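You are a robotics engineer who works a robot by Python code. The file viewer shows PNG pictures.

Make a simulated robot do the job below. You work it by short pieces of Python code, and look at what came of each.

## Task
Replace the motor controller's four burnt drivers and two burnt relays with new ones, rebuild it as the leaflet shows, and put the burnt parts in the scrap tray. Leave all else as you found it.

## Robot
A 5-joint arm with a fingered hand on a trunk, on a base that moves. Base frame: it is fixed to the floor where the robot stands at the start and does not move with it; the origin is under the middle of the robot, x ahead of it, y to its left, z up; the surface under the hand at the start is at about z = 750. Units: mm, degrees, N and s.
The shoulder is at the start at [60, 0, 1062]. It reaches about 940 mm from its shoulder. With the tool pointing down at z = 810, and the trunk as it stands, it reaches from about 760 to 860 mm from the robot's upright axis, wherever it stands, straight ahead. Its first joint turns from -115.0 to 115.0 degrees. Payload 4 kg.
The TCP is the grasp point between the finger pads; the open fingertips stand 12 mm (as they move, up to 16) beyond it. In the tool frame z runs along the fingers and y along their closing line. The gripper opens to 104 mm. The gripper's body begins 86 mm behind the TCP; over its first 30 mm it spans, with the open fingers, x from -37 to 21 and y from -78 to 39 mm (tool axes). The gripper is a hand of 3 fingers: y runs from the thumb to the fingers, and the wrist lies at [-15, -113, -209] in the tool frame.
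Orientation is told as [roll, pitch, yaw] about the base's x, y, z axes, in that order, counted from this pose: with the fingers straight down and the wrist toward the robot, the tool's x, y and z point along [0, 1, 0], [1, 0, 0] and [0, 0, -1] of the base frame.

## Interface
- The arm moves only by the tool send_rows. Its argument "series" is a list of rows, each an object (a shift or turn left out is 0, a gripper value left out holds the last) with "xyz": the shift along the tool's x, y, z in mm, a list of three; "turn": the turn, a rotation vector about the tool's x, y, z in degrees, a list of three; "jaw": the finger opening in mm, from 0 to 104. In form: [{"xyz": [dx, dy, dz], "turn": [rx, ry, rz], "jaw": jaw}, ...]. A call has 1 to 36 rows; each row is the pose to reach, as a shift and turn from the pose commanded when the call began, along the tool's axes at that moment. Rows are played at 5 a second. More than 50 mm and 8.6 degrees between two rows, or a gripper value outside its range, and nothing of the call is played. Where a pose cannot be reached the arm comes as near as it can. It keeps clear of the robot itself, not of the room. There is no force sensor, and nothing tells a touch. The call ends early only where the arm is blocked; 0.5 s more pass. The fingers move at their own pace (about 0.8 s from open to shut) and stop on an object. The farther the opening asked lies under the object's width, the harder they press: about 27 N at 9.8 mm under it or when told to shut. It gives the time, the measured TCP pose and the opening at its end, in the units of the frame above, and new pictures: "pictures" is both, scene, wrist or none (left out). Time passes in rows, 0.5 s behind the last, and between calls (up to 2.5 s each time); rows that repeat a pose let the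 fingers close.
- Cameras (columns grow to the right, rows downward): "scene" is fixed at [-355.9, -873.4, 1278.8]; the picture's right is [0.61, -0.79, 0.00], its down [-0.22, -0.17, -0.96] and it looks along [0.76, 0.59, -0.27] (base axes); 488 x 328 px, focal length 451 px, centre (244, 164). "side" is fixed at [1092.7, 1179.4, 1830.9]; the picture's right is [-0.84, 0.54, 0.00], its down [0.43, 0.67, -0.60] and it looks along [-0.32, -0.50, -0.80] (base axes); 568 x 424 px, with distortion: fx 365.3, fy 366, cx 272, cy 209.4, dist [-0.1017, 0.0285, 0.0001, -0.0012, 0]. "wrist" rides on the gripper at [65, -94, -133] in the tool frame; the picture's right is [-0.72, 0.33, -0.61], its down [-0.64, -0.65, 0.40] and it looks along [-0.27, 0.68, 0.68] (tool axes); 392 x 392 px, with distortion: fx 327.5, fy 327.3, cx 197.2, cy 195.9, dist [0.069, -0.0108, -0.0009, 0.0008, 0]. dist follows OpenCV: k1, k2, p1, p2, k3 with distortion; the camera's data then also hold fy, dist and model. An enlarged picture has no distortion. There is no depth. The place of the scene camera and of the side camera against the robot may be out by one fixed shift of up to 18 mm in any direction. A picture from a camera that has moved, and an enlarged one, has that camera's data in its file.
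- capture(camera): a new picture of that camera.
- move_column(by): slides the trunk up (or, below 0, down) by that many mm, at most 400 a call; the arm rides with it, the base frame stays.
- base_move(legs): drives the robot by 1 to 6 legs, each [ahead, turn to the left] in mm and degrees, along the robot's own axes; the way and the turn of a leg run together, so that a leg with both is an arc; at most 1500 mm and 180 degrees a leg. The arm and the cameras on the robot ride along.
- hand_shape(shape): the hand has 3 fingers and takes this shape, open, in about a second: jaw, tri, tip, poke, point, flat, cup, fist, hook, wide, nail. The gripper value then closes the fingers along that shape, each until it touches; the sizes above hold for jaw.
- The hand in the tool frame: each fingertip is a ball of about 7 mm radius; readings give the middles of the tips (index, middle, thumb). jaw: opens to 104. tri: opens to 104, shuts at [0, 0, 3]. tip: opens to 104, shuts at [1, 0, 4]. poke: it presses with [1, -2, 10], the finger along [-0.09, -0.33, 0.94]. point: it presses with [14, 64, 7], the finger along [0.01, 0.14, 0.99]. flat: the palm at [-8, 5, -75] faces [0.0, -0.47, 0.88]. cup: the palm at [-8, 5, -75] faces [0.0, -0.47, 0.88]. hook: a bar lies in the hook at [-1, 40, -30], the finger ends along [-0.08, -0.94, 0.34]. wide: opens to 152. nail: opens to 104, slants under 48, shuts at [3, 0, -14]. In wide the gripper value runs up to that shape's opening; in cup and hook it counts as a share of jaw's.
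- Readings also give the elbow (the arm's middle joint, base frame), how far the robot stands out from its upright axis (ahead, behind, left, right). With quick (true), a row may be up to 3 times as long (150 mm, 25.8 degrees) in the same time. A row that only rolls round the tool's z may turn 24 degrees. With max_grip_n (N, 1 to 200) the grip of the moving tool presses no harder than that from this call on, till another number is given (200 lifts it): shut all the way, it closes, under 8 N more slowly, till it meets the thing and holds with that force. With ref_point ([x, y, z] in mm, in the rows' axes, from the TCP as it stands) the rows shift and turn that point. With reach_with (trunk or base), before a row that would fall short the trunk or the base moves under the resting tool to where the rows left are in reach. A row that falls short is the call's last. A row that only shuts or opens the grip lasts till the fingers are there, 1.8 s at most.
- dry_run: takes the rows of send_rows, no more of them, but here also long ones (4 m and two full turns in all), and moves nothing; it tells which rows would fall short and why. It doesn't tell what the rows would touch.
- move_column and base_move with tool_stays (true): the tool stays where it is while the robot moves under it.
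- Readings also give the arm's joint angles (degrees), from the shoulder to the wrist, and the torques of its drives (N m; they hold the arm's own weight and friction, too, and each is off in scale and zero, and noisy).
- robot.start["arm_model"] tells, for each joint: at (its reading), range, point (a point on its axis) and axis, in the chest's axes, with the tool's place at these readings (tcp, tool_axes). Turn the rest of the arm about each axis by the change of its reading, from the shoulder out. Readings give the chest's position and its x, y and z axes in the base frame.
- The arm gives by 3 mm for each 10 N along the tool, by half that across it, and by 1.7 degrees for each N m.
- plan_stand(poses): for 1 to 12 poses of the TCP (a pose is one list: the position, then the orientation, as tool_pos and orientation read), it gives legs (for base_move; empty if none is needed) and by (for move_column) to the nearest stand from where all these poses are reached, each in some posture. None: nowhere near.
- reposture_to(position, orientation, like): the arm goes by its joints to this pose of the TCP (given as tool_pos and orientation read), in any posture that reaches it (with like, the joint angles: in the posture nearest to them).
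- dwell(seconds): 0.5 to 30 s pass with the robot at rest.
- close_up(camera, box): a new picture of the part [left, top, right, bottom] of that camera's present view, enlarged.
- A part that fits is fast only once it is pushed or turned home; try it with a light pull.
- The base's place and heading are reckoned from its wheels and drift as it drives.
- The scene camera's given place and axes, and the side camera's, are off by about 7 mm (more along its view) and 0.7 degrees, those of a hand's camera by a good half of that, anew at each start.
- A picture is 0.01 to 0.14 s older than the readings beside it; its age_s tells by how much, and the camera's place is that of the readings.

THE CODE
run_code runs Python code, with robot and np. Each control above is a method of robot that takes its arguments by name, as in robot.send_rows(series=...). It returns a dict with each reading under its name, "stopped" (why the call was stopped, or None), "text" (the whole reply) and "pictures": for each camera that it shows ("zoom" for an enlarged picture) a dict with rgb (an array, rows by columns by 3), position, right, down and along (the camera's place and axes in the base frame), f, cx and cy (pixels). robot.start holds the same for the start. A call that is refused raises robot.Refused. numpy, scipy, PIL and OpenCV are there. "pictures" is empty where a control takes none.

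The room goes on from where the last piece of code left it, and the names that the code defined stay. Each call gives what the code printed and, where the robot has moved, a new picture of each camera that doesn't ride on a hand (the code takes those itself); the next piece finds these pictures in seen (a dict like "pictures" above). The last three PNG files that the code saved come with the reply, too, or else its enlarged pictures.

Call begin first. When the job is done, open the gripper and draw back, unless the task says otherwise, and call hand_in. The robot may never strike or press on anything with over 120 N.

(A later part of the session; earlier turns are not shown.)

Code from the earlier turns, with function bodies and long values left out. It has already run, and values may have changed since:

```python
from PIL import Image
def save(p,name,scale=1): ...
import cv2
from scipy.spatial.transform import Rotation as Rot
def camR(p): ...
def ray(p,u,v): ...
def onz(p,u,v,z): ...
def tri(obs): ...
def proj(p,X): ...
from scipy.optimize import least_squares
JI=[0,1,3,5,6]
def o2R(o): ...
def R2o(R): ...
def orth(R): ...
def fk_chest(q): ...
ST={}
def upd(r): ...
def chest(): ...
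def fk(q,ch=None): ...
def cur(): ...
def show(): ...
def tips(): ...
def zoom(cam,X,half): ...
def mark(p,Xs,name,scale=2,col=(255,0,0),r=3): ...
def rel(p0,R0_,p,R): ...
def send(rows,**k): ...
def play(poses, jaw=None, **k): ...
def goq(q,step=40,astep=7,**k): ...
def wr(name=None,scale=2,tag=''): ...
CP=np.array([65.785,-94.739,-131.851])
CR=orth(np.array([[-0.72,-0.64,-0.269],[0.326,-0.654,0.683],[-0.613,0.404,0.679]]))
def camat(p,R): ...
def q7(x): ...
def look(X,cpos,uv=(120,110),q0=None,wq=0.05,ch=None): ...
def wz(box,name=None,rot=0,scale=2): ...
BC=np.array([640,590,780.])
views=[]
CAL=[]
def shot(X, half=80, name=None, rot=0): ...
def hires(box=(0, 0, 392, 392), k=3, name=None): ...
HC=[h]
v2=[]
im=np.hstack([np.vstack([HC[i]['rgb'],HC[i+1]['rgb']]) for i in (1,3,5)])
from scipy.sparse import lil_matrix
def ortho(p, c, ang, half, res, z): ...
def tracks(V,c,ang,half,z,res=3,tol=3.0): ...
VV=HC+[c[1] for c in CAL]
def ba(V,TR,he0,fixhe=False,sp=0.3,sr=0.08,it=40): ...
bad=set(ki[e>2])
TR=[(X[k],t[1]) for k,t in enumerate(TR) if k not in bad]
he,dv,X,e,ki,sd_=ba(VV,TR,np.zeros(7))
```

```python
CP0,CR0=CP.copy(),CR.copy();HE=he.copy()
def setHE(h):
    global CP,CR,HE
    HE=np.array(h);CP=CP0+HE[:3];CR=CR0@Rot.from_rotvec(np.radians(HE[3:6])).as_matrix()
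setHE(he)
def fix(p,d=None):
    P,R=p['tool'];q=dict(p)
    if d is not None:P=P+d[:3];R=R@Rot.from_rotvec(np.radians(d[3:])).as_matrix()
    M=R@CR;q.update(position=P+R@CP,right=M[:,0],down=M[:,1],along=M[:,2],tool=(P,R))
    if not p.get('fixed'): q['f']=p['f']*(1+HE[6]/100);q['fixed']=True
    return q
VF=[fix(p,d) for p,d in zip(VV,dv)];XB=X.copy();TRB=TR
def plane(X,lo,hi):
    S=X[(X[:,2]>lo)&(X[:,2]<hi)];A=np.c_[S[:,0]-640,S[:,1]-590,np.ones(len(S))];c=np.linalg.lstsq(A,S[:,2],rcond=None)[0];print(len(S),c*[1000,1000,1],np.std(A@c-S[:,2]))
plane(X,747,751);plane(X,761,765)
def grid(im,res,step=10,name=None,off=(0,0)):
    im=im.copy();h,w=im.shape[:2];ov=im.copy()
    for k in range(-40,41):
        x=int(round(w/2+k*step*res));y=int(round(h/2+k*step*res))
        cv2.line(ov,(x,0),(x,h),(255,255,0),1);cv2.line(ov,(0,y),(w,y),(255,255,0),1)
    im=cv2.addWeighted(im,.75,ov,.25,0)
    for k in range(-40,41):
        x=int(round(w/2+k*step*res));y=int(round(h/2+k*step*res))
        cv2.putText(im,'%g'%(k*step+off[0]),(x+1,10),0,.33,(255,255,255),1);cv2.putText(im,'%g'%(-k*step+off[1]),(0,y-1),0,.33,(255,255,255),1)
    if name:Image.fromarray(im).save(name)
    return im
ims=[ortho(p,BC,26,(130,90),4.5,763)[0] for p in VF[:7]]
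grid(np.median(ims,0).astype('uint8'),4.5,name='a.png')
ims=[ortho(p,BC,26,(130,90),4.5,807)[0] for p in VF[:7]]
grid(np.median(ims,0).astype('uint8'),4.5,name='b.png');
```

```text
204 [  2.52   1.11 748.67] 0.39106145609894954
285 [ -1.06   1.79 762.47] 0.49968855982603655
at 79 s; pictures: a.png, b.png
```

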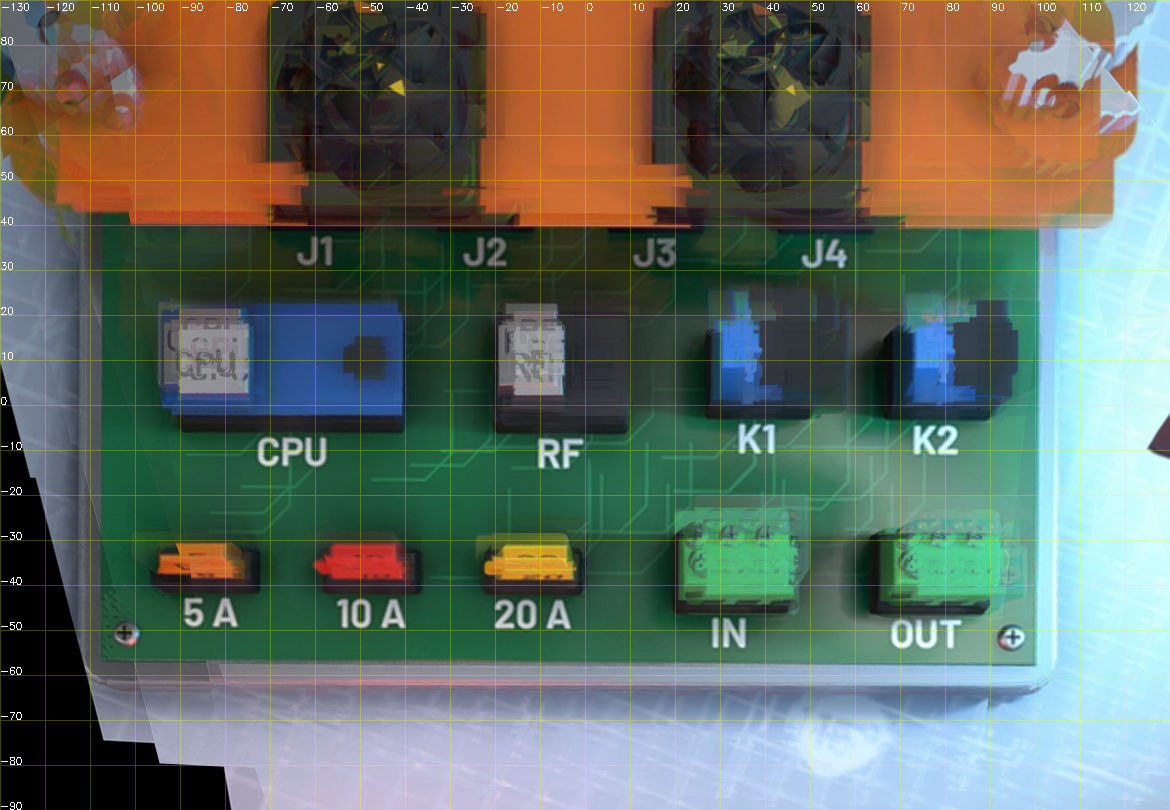

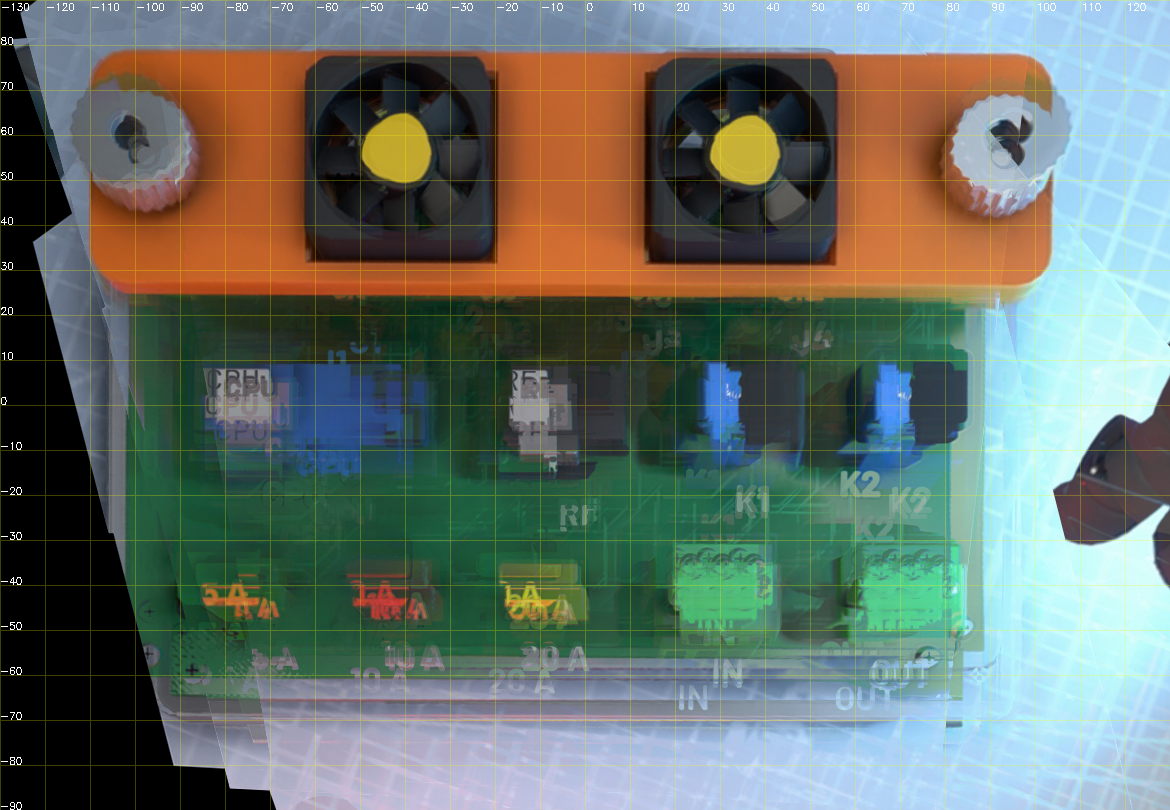

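```python
BA_=25.72
def axes(ang): a=np.radians(ang);return np.array([np.sin(a),-np.cos(a),0]),np.array([np.cos(a),np.sin(a),0])
e1,e2=axes(26);BO=np.array([640,590,0.])-3.7*e1
def B(u,v,z):
    e1,e2=axes(BA_);return BO+u*e1+v*e2+np.array([0,0,z])
def Bi(X):
    e1,e2=axes(BA_);d=np.array(X)-BO;return np.stack([d@e1,d@e2,d[...,2]],-1)
def sweep(V,c,ang,half,zs,res=4):
    out=[]
    for z in zs:
        ims=[]
        for p in V:
            im=ortho(p,c,ang,half,res,z)[0].astype('f4')
            if (im.sum(2)<1).mean()<0.01:
                g=im.mean(2);g=g-cv2.GaussianBlur(g,(0,0),res*1.5);ims.append(g/np.linalg.norm(g))
        out.append(np.linalg.norm(np.mean(ims,0)) if len(ims)>1 else 0)
    return zs[int(np.argmax(out))],max(out)
tiles=[]
for n,(u,v,hu,hv,z0,z1) in dict(nutL=(-95,54.5,9,9,810,826),nutR=(95,54.5,9,9,810,826),fanL=(-38.5,54.5,9,9,808,822),fanR=(38.5,54.5,9,9,808,822),K1=(41.5,7,7,7,780,796),K2=(81,7,7,7,780,796),IN=(35,-37,10,5,778,790),RF=(-6,7,6,6,770,785),brT=(0,78,12,4,800,812)).items():
    z,s=sweep(VF[:7],B(u,v,0),BA_,(hu,hv),np.arange(z0,z1,.25));print(n,z,round(s,2))
    ims=[ortho(p,B(u,v,0),BA_,(24,24),8,z)[0] for p in VF[:7]];ims=[i for i in ims if (i.sum(2)<1).mean()<.2]
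    tiles.append(grid(np.median(ims,0).astype('uint8'),8,5,off=(u,v)))
Image.fromarray(np.vstack([np.hstack(tiles[i:i+3]) for i in(0,3,6)])).save('a.png')
```

```text
nutL 819.0 0.88
nutR 818.75 0.92
fanL 815.0 0.95
fanR 814.75 0.95
K1 791.75 1.0
K2 791.5 0.99
IN 788.25 0.93
RF 782.25 0.99
brT 804.0 0.72
at 79 s; pictures: a.png
```

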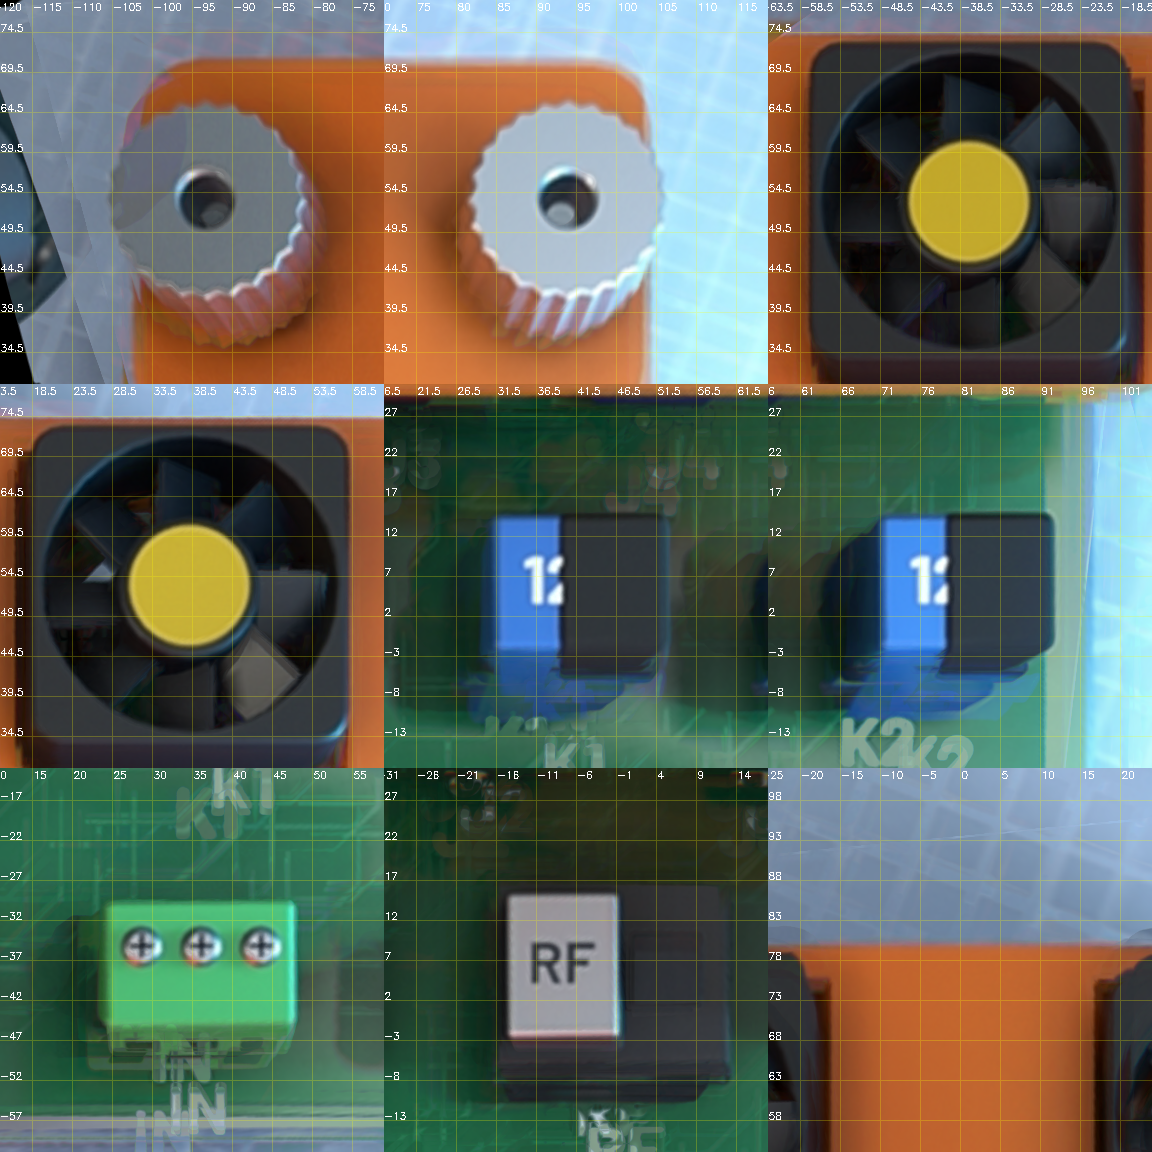

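```python
goq([70,25,0,105,0,13,0]);show()
tl=[]
for sh in ['jaw','tri','tip','nail']:
    upd(robot.hand_shape(shape=sh))
    row=[]
    for j in (45,18):
        send([{'jaw':j}]);upd(robot.dwell(seconds=.5));print(sh,j,ST['gripper_width'],ST['fingertips'])
        f=wr();row.append(f['rgb'])
    z=zoom('scene',cur()[0]+[0,0,10],24);row.append(cv2.resize(z['rgb'][:,80:408],(392,392)))
    tl.append(np.vstack(row))
Image.fromarray(np.hstack(tl)).save('a.png')
```

```text
t 82.9 pos [555.8, 549.7, 1123.1] ori [0.0, 0.0, 19.0] w 103.7 q [70.2, 25.1, 0.0, 104.6, 0.0, 13.3, 0.0] base [2.7, 282.6, 89.1] chest [4.7, 282.9, 1239.1] stop None
jaw 45 45.0 [[6.0, 30.3, 3.7], [-10.4, 29.7, 4.4], [0.0, -30.7, 3.3]]
jaw 18 16.5 [[5.6, 16.4, 4.4], [-11.1, 16.7, 3.5], [-0.2, -15.8, 2.4]]
tri 45 44.7 [[8.5, 28.9, 3.6], [-9.4, 30.5, 4.4], [1.0, -30.4, 2.8]]
tri 18 16.6 [[8.6, 16.5, 4.6], [-9.1, 15.5, 3.9], [-0.5, -16.4, 3.1]]
tip 45 41.8 [[-0.2, 30.0, 3.5], [-9.5, -3.9, -47.5], [0.2, -29.4, 2.6]]
tip 18 17.7 [[-0.4, 14.7, 4.4], [-9.5, -3.9, -47.5], [-0.2, -17.2, 3.1]]
nail 45 44.8 [[1.1, 29.2, -14.1], [-9.5, -3.9, -47.5], [0.9, -29.3, -14.4]]
nail 18 17.1 [[3.1, 16.1, -12.8], [-9.5, -3.9, -47.5], [3.7, -16.4, -14.9]]
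at 103 s; pictures: scene, side, a.png
```

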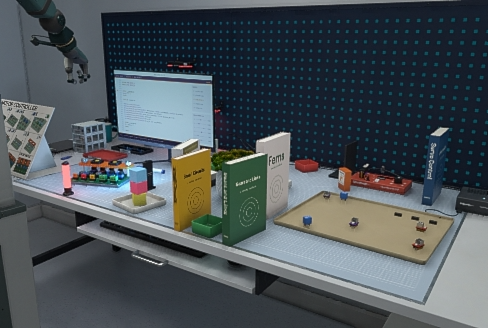

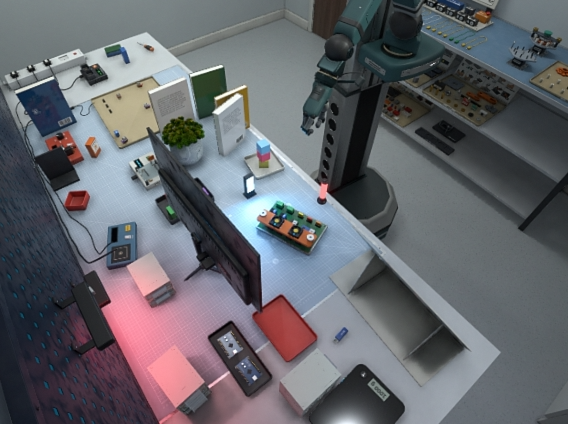

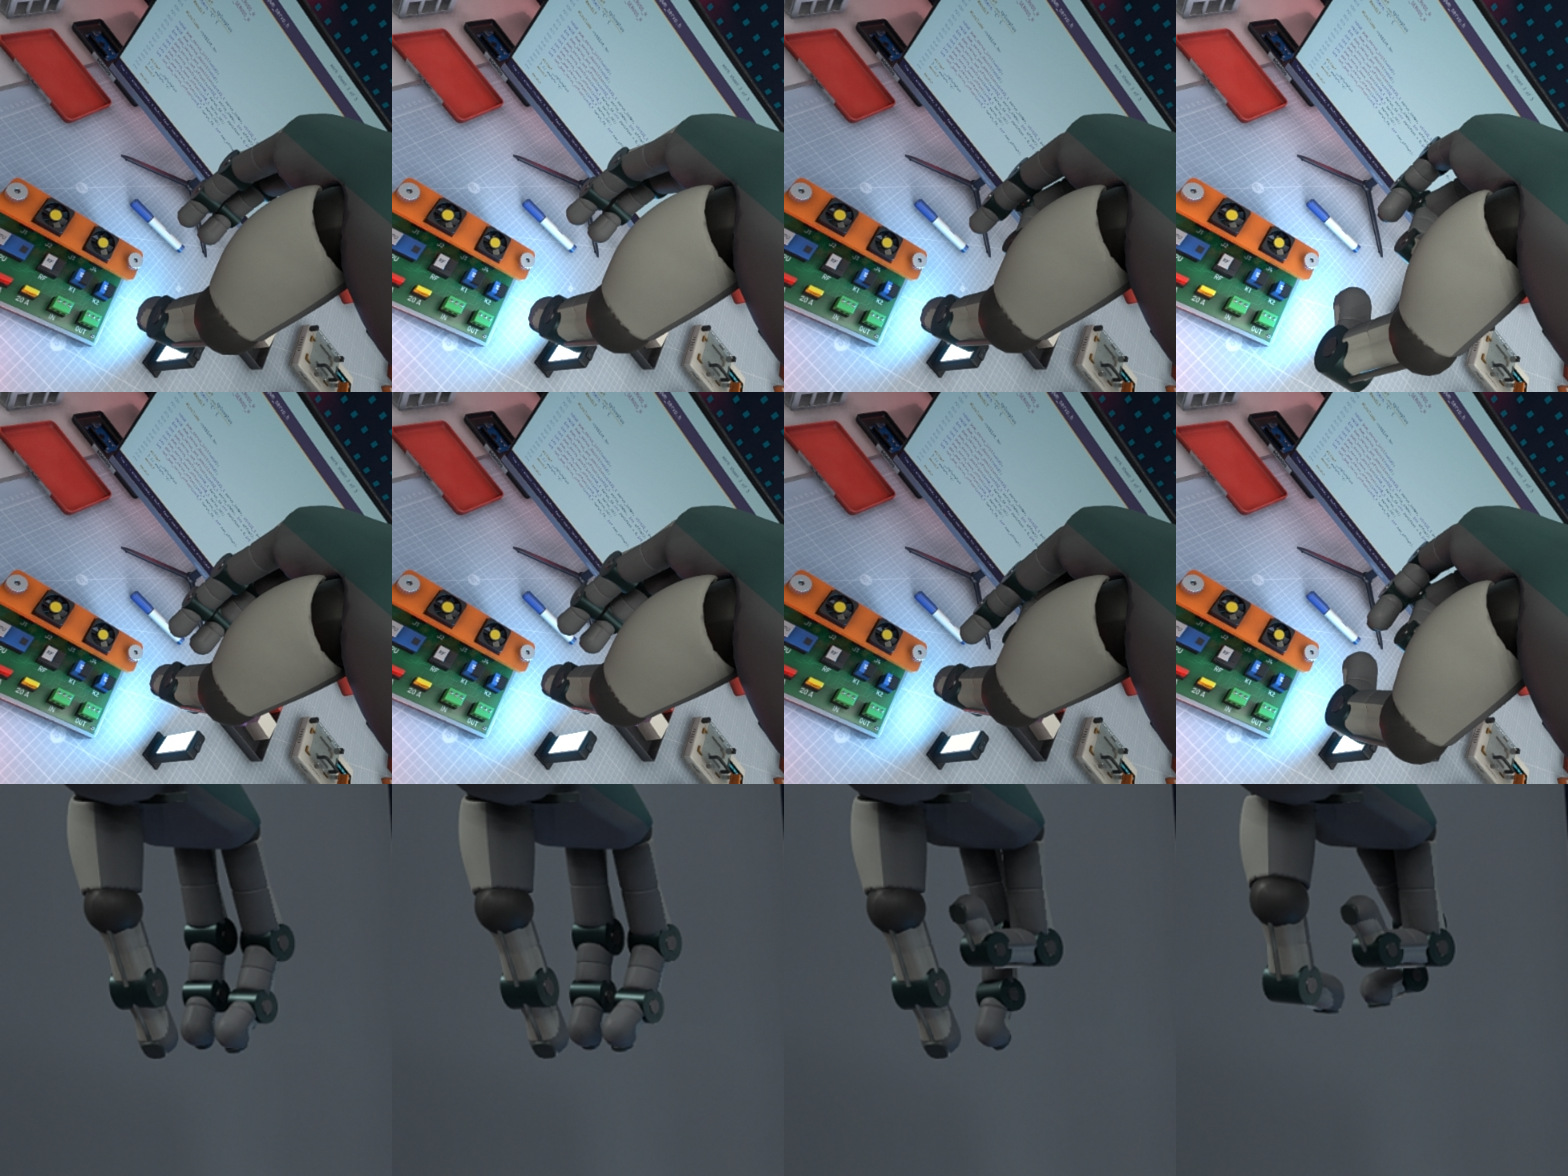

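```python
upd(robot.hand_shape(shape='tri'))
def ball(p,im,X,r,scale,col=(255,0,0)):
    d=X-p['position'];d/=np.linalg.norm(d);a=np.cross(d,[0,0,1.]);a/=np.linalg.norm(a);b=np.cross(d,a)
    t=np.linspace(0,2*np.pi,40);uv=proj(p,X+r*(np.outer(np.cos(t),a)+np.outer(np.sin(t),b)))
    cv2.polylines(im,[((uv+.5)*scale*16-8).astype('i4')],True,col,1,cv2.LINE_AA,4)
tl=[]
for j in (40,22):
    send([{'jaw':j}]);FT=[]
    for k in range(6):
        upd(robot.dwell(seconds=.5));FT.append(ST['fingertips'])
    print(np.mean(FT,0),np.std(FT,0).max(),ST['gripper_width'],ST['tool_pos'],ST['orientation'])
    z=fix(wz([120,190,260,330]));im=cv2.resize(z['rgb'],None,fx=2,fy=2,interpolation=cv2.INTER_CUBIC)
    p,R=cur()
    for t in np.mean(FT,0): ball(z,im,p+R@t,7,2)
    tl.append(im)
Image.fromarray(np.hstack(tl)).save('a.png')
```

```text
[[  9.3  26.6   4.1]
 [ -9.3  26.8   3.6]
 [ -0.3 -28.2   2.9]] 3.552713678800501e-15 39.1 [555.8, 549.6, 1123.1] [0.0, 0.0, 19.0]
[[  8.7  17.9   4.1]
 [ -9.1  18.5   4.3]
 [  0.6 -18.9   3.2]] 3.552713678800501e-15 21.6 [555.8, 549.6, 1123.1] [0.0, 0.0, 19.0]
at 113 s; pictures: scene, side, a.png
```

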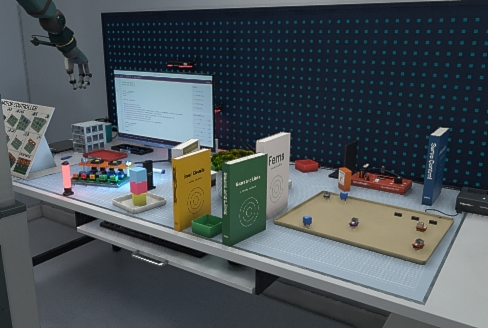

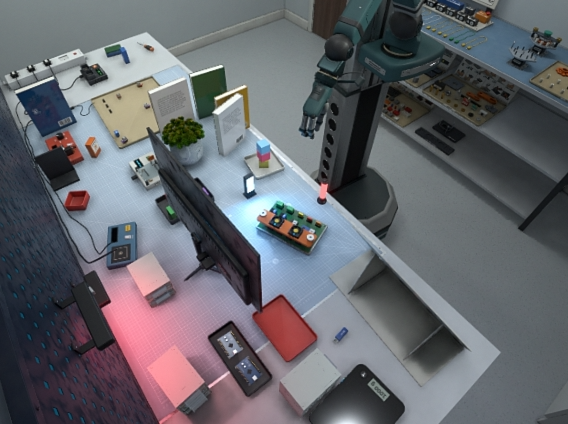

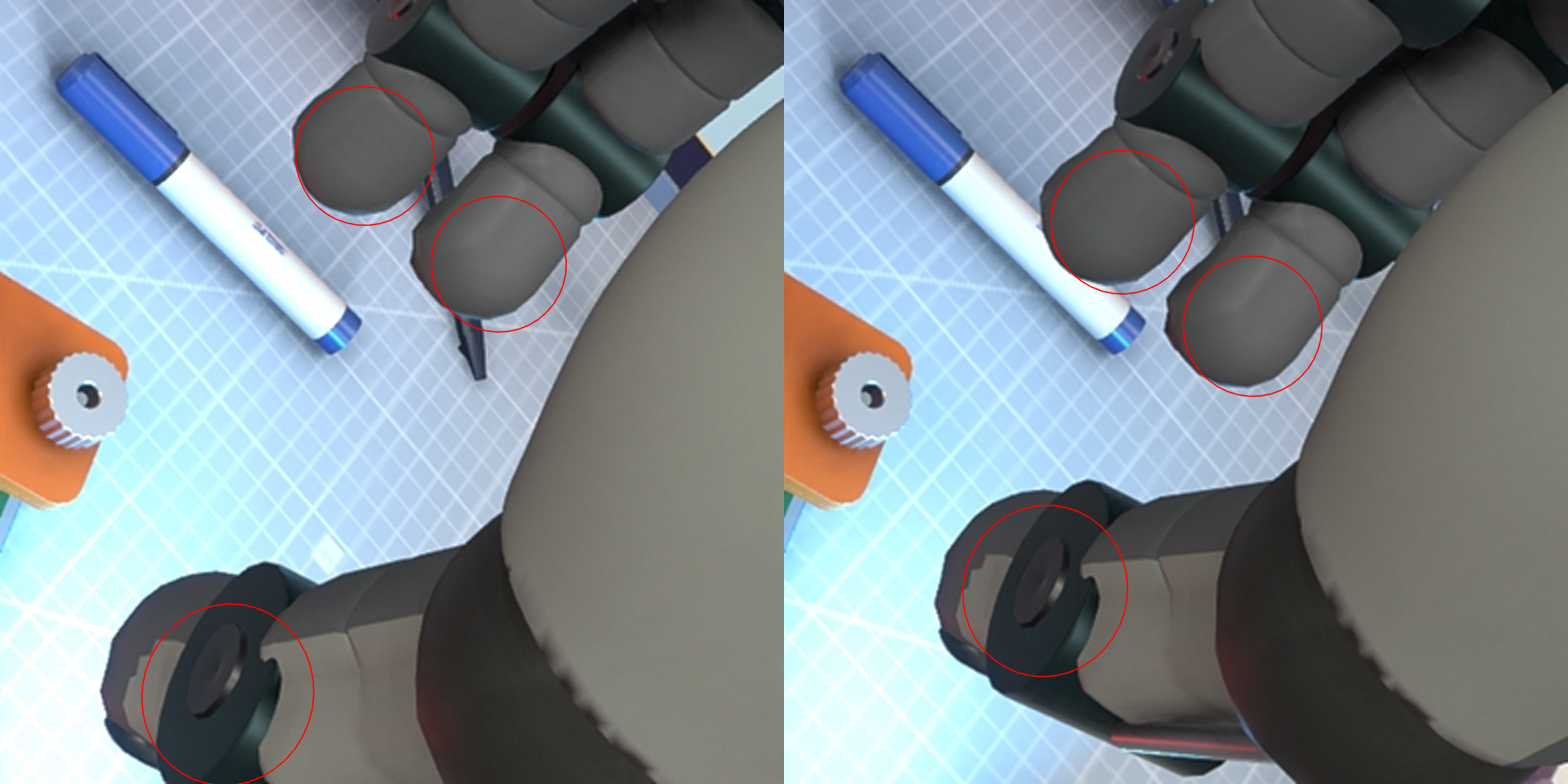

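```python
r=robot.close_up(camera='scene',box=[0,150,270,328]); 
im=r['pictures']['zoom']['rgb'];Image.fromarray((255*(im/255.)**.6).astype('uint8')).resize((976,656)).save('a.png')
r=robot.close_up(camera='side',box=[260,60,440,260]); save(r['pictures']['zoom'],'b.png',1.6)
# lamp top & light from wrist views
print('lamp',tri([(VF[3],(520-490)*1.5,470*1.5),(VF[4],(549-490)*1.5,(957-485)*1.5)]))
print('lamp base',onz(VF[5],(1338-970)*1.5,400*1.5,755),onz(VF[4],(549-490)*1.5,(950-485)*1.5,755))
f=fix(CAL[4][0]);print('light',onz(f,55,325,755),onz(f,85,360,850))
```

```text
lamp (array([489.79, 558.08, 782.11]), array([0.72, 0.72]))
lamp base [483.54 557.52 755.  ] [484.19 558.58 755.  ]
light [693.94 376.5  755.  ] [690.   387.87 850.  ]
at 113 s; pictures: a.png, b.png
```

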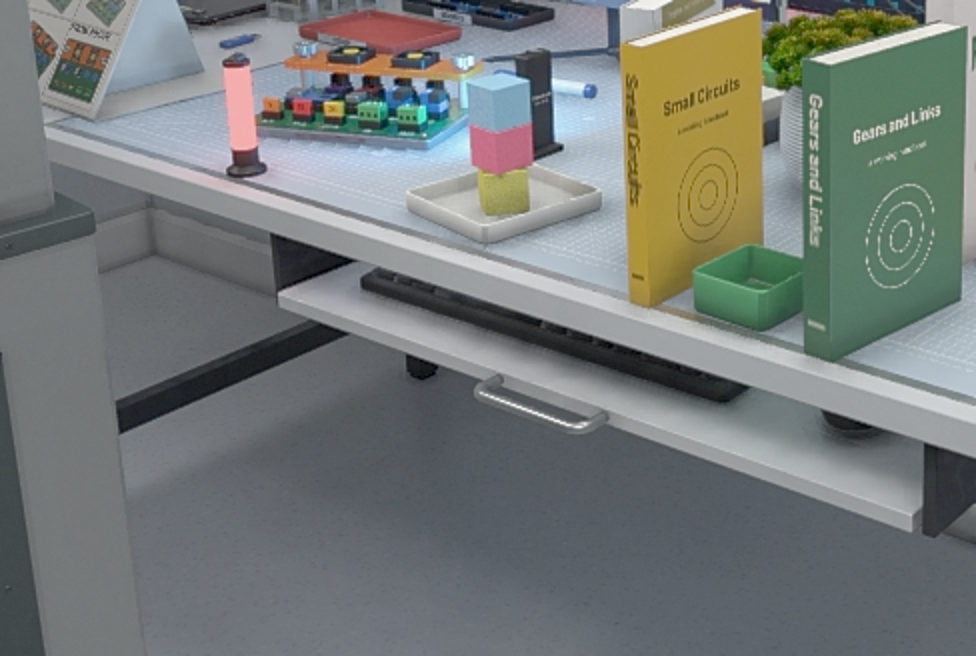

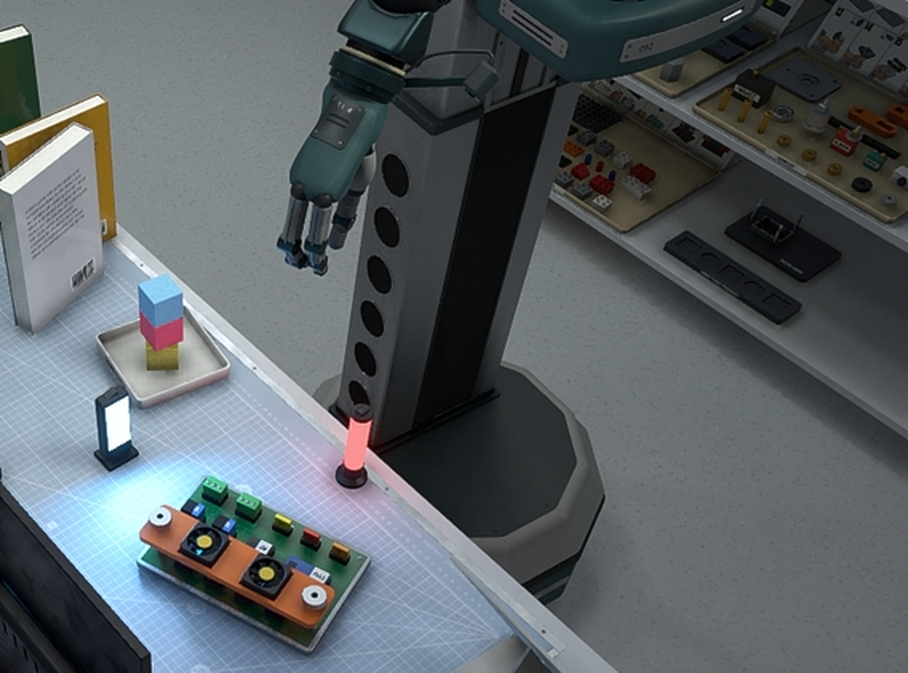

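```python
LH=95.6;L0=np.array([158.,0.])
def wrap(a): return (a+180)%360-180
def shoulder():
    c,C=chest();return c+C@np.array([60,0,0.])
def yaw_at(P,S=None):
    S=shoulder() if S is None else S;d=np.array(P)[:2]-S[:2]
    return np.degrees(np.arctan2(d[1],d[0])-np.arcsin(15.1/np.linalg.norm(d)))
def ahead_for(P,yaw):
    # straight drive that gives this yaw at P
    h=np.radians(ST['robot x, y, heading'][2]);t=np.array([np.cos(h),np.sin(h)]);a=np.radians(yaw);n=np.array([-np.sin(a),np.cos(a)])
    s=((np.array(P)[:2]-shoulder()[:2])@n-15.1)/(t@n);r=np.linalg.norm(np.array(P)[:2]-shoulder()[:2]-s*t);return s,r
def bmove(legs,**k):
    r=upd(robot.base_move(legs=[[float(a),float(b)] for a,b in legs],**k))
    if r['stopped']:print('BASE STOPPED',r['stopped'],r['text'][:300])
    return r
x,y,h=ST['robot x, y, heading']
t=np.array([np.cos(np.radians(LH)),np.sin(np.radians(LH))]);a=np.radians(BA_);n=np.array([-np.sin(a),np.cos(a)])
P=B(0,53.4,0)[:2];s=((P-L0-60*t)@n-15.1)/(t@n);G=L0+s*t;print(G)
d=G-[x,y];a1=np.degrees(np.arctan2(d[1],d[0]));print(a1,np.linalg.norm(d))
goq([45,20,0,110,0,13,0]);show()
bmove([[0,wrap(a1-h)],[np.linalg.norm(d),0],[0,wrap(LH-a1)]]);show();print(yaw_at(P),ST['stands out'])
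```

```text
[131.54 269.89]
-5.635346195344114 129.46302802589167
t 114.6 pos [395.2, 743.1, 1139.4] ori [-0.2, -0.1, 44.6] w 21.6 q [45.0, 19.7, 0.0, 110.4, 0.0, 12.9, -0.4] base [2.7, 282.6, 89.1] chest [4.8, 282.7, 1239.2] stop None
t 124.0 pos [459.6, 785.2, 1138.3] ori [-0.1, 0.1, 52.3] w 21.6 q [45.0, 19.7, 0.0, 110.3, 0.0, 13.2, -0.3] base [136.4, 273.0, 97.3] chest [135.9, 275.4, 1239.8] stop None
25.393923781655857 [511.0, 286.0, 326.0, 436.0]
at 124 s; pictures: scene, side
```

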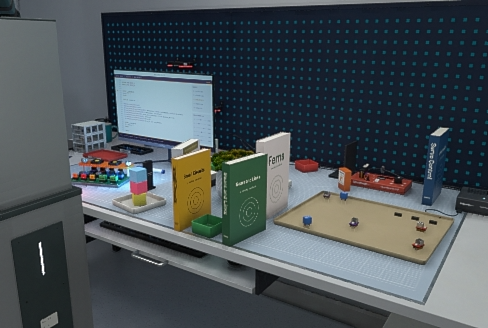

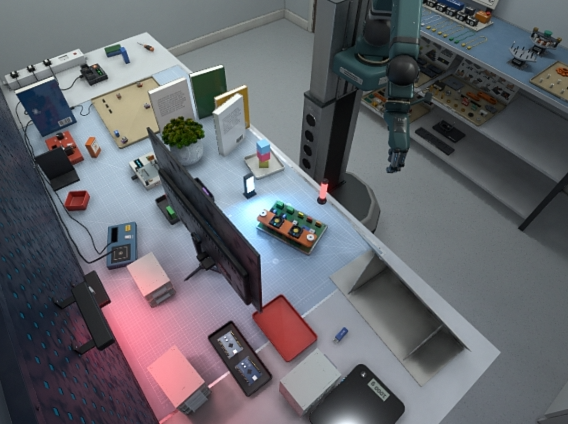

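```python
ZP=762.5;RES=6
LM={}
for n,(u,v,z,hu,hv) in {'5A':(-79.3,-46,ZP,7.5,4),'10A':(-43.8,-46,ZP,9,4),'20A':(-8.3,-46,ZP,10,4),'IN':(35.7,-50.5,ZP,5.5,3.8),'OUT':(79.2,-51,ZP,9,3.8),'CPU':(-61.3,-10.7,ZP,9,4),'RF':(-2.3,-10.7,ZP,6,4),'K1':(41.7,-7.7,ZP,5.5,4),'K2':(81.7,-7.7,ZP,6,4),'J1':(-56.3,34,ZP,5.5,4),'J2':(-18.3,34,ZP,6,4),'J3':(19.2,33.7,ZP,6,4),'J4':(56.7,33.5,ZP,6,4),'INs':(36,-35.3,788.25,10.5,4),'OUTs':(79.3,-35.3,788.25,10.5,4),'RFc':(-7.5,6.5,782.25,6,6),'CPUc':(-76,6.5,782.25,8,6)}.items():
    ims=[ortho(p,B(u,v,0),BA_,(hu,hv),RES,z)[0] for p in VF[:7]];ims=[i for i in ims if (i.sum(2)<1).mean()<.01]
    gs=[]
    for i in ims:
        g=i.astype('f4').mean(2);g=g-g.mean();gs.append(g/np.linalg.norm(g))
    gs=np.array(gs);Cc=np.einsum('ijk,ljk->il',gs,gs)
    if n[0]=='J':
        k=np.argmax([ (i.min(2)>i.min(2).mean()+15).mean()*(abs(i[...,0].mean()-i[...,1].mean())<45) for i in ims]);k=np.argmax((Cc>.85).sum(1)+Cc.mean(1))
    else:k=np.argmax(Cc.sum(1))
    LM[n]=dict(p=np.array([u,v,z]),h=(hu,hv),t=gs[Cc[k]>.85].mean(0).astype('f4'),n=int((Cc[k]>.85).sum()))
sheet=np.zeros((160,1200),'uint8');x=0;y=0
for n,l in LM.items():
    t=cv2.normalize(l['t'],None,0,255,cv2.NORM_MINMAX).astype('uint8');h,w=t.shape
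    if x+w>1200:x=0;y+=80
    sheet[y:y+h,x:x+w]=t;x+=w+6
Image.fromarray(sheet).save('a.png');print({n:l['n'] for n,l in LM.items()})
def match(p,l,srch):
    u,v,z=l['p'];hu,hv=l['h']
    im,uv,_=ortho(p,B(u,v,0),BA_,(hu+srch,hv+srch),RES,z+BZ)
    g=im.astype('f4').mean(2)
    if (g<1).mean()>.5:return None
    c=cv2.matchTemplate(g,l['t'],cv2.TM_CCOEFF_NORMED);_,m,_,(x,y)=cv2.minMaxLoc(c)
    if m<.72 or x in(0,c.shape[1]-1) or y in(0,c.shape[0]-1):return None
    dx=.5*(c[y,x-1]-c[y,x+1])/(c[y,x-1]-2*m+c[y,x+1]);dy=.5*(c[y-1,x]-c[y+1,x])/(c[y-1,x]-2*m+c[y+1,x])
    th,tw=l['t'].shape;du=(x+dx+tw/2-g.shape[1]/2)/RES;dv_=-(y+dy+th/2-g.shape[0]/2)/RES
    return proj(p,B(u+du,v+dv_,z+BZ))[0],m
BZ=0.
def register(p,srch=12,verbose=True):
    # updates board pose (BO,BA_) ; returns picture with refined camera
    global BO,BA_
    p=fix(p);P0,Rt=p['tool']
    for it,s in enumerate([srch,2.5]):
        ob=[(n,l,match(p,l,s)) for n,l in LM.items()];ob=[(n,l['p'],*m) for n,l,m in ob if m]
        if len(ob)<3: print('register: only',[o[0] for o in ob]);return p
        L=np.array([o[1] for o in ob]);U=np.array([o[2] for o in ob]);bo,ba=BO.copy(),BA_
        def mk(x):
            R=Rot.from_rotvec(np.radians([x[4],x[5],0])).as_matrix()@Rt;P=P0+[0,0,x[3]];M=R@CR
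            q=dict(p);q.update(position=P+R@CP,right=M[:,0],down=M[:,1],along=M[:,2],tool=(P,R));return q
        def res(x):
            e1,e2=axes(ba+x[2]);X=bo+[x[0],x[1],0]+np.outer(L[:,0],e1)+np.outer(L[:,1],e2)+np.outer(L[:,2]+BZ,[0,0,1])
            e=(proj(mk(x),X)-U)/p['f']*220/0.1
            return np.r_[e.ravel(),x[3]/.6,x[4]/.12,x[5]/.12]
        sol=least_squares(res,np.zeros(6),loss='cauchy',f_scale=(10 if it==0 else 2));x=sol.x
        BO=bo+[x[0],x[1],0];BA_=ba+x[2];p=mk(x)
    e=np.linalg.norm(sol.fun[:-3].reshape(-1,2),axis=1)*.1
    if verbose:print('reg n=%d err med %.2f max %.2f BO'%(len(ob),np.median(e),e.max()),BO[:2],'ang %.2f'%BA_,'dz/tilt',x[3:],'TCP in board',Bi(p['tool'][0]),'rel ori',R2o(p['tool'][1])-[0,0,BA_])
    return p
def Rdown(P): return o2R([0,0,yaw_at(P)])
def line(P,step=25,jaw=None,Rf=None,**k):
    p0,R_=cur();P=np.array(P,float);Rf=Rf or Rdown
    E=Rot.from_matrix(Rf(p0).T@R_).as_rotvec()
    ang=np.degrees(Rot.from_matrix(R_.T@Rf(P)).magnitude())
    n=int(max(1,np.ceil(max(np.linalg.norm(P-p0)/step,ang/5))))
    ps=[(p0+(P-p0)*t,Rf(p0+(P-p0)*t)@Rot.from_rotvec(E*(1-t)).as_matrix()) for t in np.linspace(0,1,n+1)[1:]]
    return play(ps,jaw=jaw,**k)
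line([560,560,1120],40);upd(robot.move_column(by=-140));show()
line(B(40,-10,900),30,jaw=42);show()
h=hires((0,60,260,330),2.5,'b.png');h=register(h)
```

```text
{'5A': 5, '10A': 7, '20A': 7, 'IN': 7, 'OUT': 7, 'CPU': 7, 'RF': 7, 'K1': 7, 'K2': 7, 'J1': 4, 'J2': 4, 'J3': 4, 'J4': 4, 'INs': 5, 'OUTs': 6, 'RFc': 7, 'CPUc': 7}
t 128.3 pos [559.8, 559.4, 981.6] ori [0.0, -0.1, 25.6] w 21.6 q [71.3, 11.3, 0.0, 125.9, 0.0, 5.6, 0.0] base [136.4, 273.0, 97.2] chest [136.4, 276.3, 1100.0] stop None
t 129.6 pos [645.4, 551.9, 897.9] ori [-0.1, 0.4, 21.5] w 39.8 q [75.7, 31.1, 0.0, 112.3, 0.0, -0.1, -0.4] base [136.4, 273.0, 97.2] chest [136.2, 276.2, 1100.0] stop None
reg n=7 err med 0.02 max 0.06 BO [638.25 600.38] ang 26.17 dz/tilt [ 0.28 -0.05 -0.02] TCP in board [ 46.66 -14.96 898.18] rel ori [-0.15  0.4  -4.67]
at 130 s; pictures: scene, side, a.png, b.png
```

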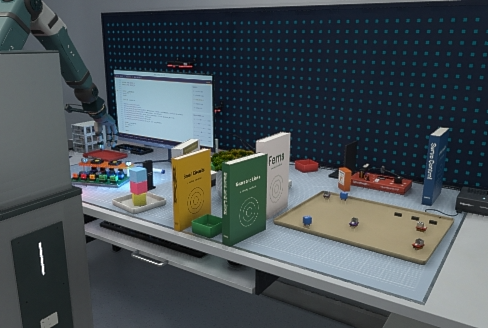

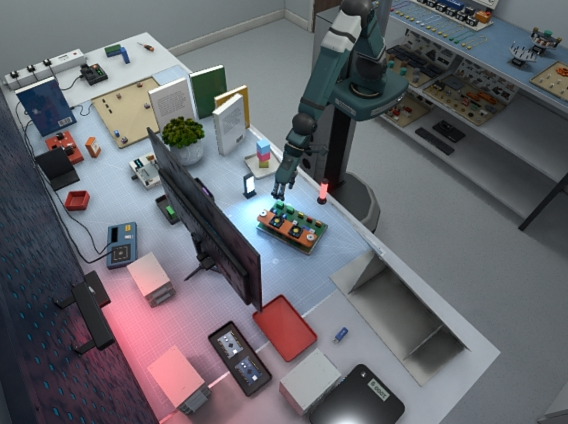

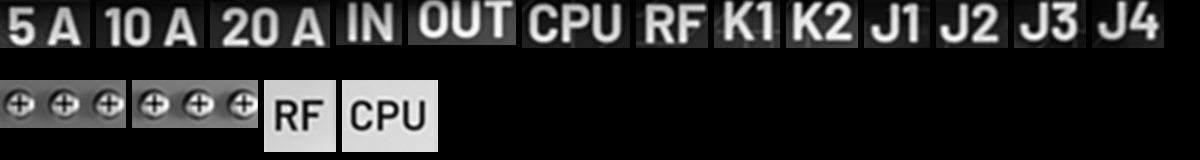

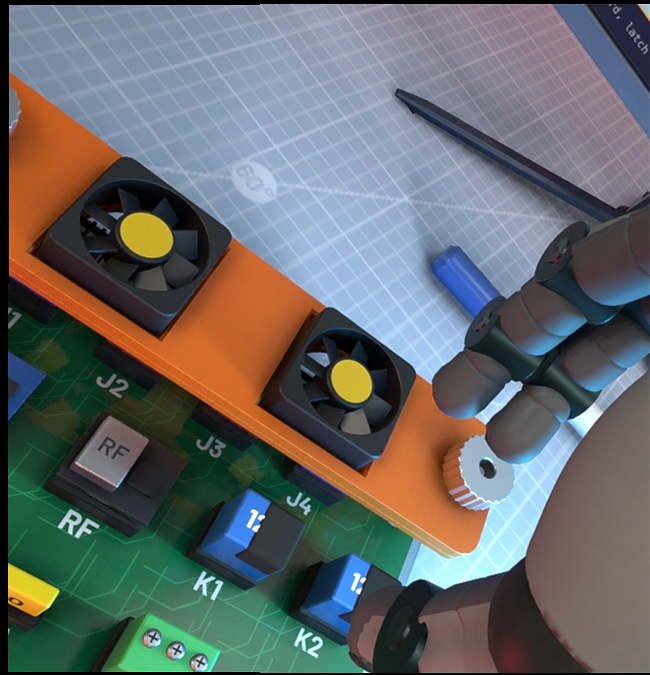

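```python
def reg(box=(0,130,200,392),k=2,name=None,**kw):
    return register(hires(box,k,name),**kw)
def tz(name,box=(110,190,270,350),pts=None,scale=2):
    z=fix(wz(box));mark(z,pts,name,scale);return z
NR=(93.0,53.5);NL=(-93.4,53.3)
line(B(93,52.4,845),20);show();h=reg()
line(B(93,52.4,819),8);show();h=reg(name='a.png')
tz('b.png',pts=[B(93,53.5,818.8)]);
save(zoom('side',B(93,53,800),32),'c.png',1.5)
```

```text
t 131.1 pos [727.8, 541.9, 845.3] ori [0.2, -0.3, 17.3] w 39.8 q [79.3, 45.9, 0.0, 95.6, 0.0, 1.4, 0.4] base [136.4, 273.0, 97.2] chest [136.2, 276.3, 1100.0] stop None
register: only ['J4']
t 132.3 pos [727.0, 539.7, 818.9] ori [-0.1, 0.0, 17.6] w 39.8 q [79.5, 48.9, 0.0, 95.4, 0.0, -1.3, -0.2] base [136.4, 273.0, 97.2] chest [136.3, 276.3, 1100.0] stop None
register: only ['J4']
at 132 s; pictures: scene, side, a.png, b.png, c.png
```

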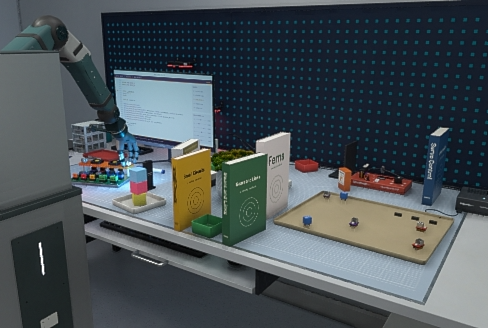

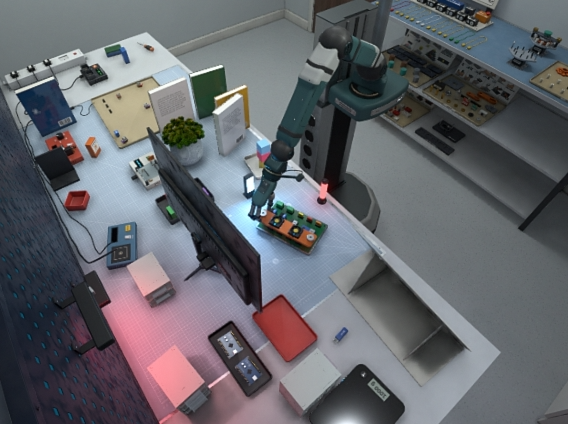

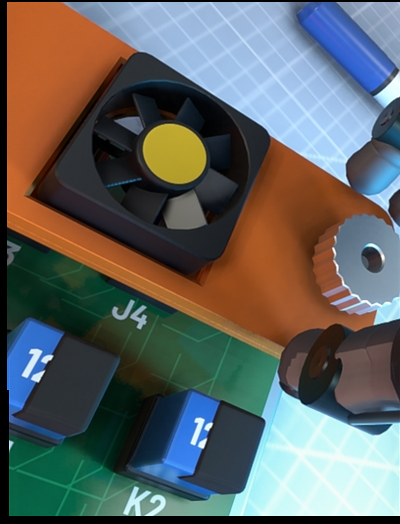

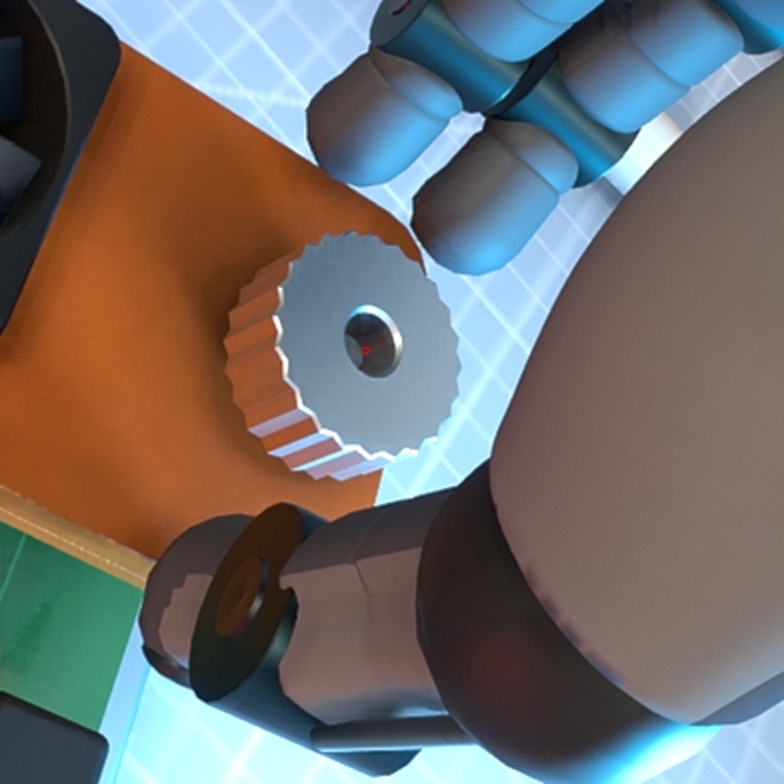

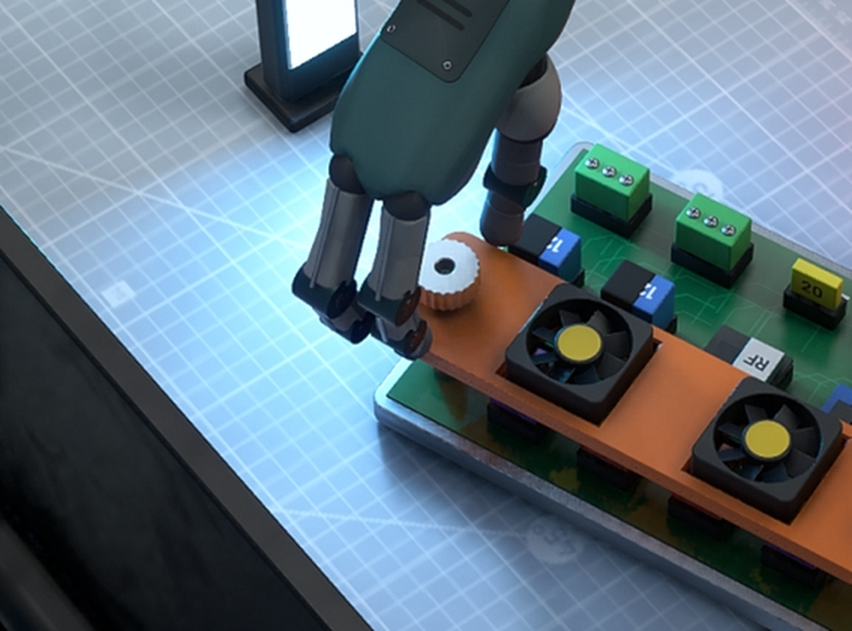

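```python
def dz(d,step=2,**k):
    # straight world shift relative to commanded pose
    p,R=cur();d=np.array([0,0,d],float) if np.isscalar(d) else np.array(d,float)
    n=int(max(1,np.ceil(np.linalg.norm(d)/step)));dy=np.radians(yaw_at(p+d)-yaw_at(p))
    return send([{'xyz':[float(x) for x in R.T@d*t],'turn':[float(x) for x in np.degrees(R.T@[0,0,dy*t])]} for t in np.linspace(0,1,n+1)[1:]],**k)
def st2(): print('t',ST['time'],'B',Bi(cur()[0]),'ori',R2o(cur()[1])-[0,0,BA_],'w',ST['gripper_width'],'tq',np.array(ST['joint torques'])[JI],'tips',np.array(ST['fingertips']).ravel())
st2();send([{'jaw':28},{'jaw':28}]);send([{'jaw':0},{'jaw':0}],max_grip_n=14);st2()
tz('a.png',pts=[B(93,53.5,818.8)])
dz(4,1);st2();tz('b.png',pts=[B(93,53.5,818.8),B(93,53.5,822.8)]);
save(zoom('scene',B(93,53,780),18),'c.png',1.5)
```

```text
t 132.3 B [ 93.6  52.9 818.9] ori [-0.1   0.   -8.57] w 39.8 tq [  0.53 -18.26  -5.28  -0.49  -0.26] tips [  9.3  28.5   3.4  -9.   28.1   4.4  -0.4 -29.2   3.6]
t 135.2 B [ 94.46  50.81 820.5 ] ori [-0.1   0.   -8.57] w 8.2 tq [ -1.95 -17.3   -5.57  -0.6   -0.13] tips [ 10.7   9.9   4.4  -8.1  11.5   3.1  -2.  -11.5   2.1]
t 136.4 B [ 93.92  50.85 820.7 ] ori [-0.2   0.1  -8.57] w 7.6 tq [ -3.25 -20.72  -6.22  -0.81  -0.04] tips [ 10.7   9.9   4.4  -8.1  11.5   3.1  -2.  -11.5   2.1]
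at 136 s; pictures: scene, side, a.png, b.png, c.png
```

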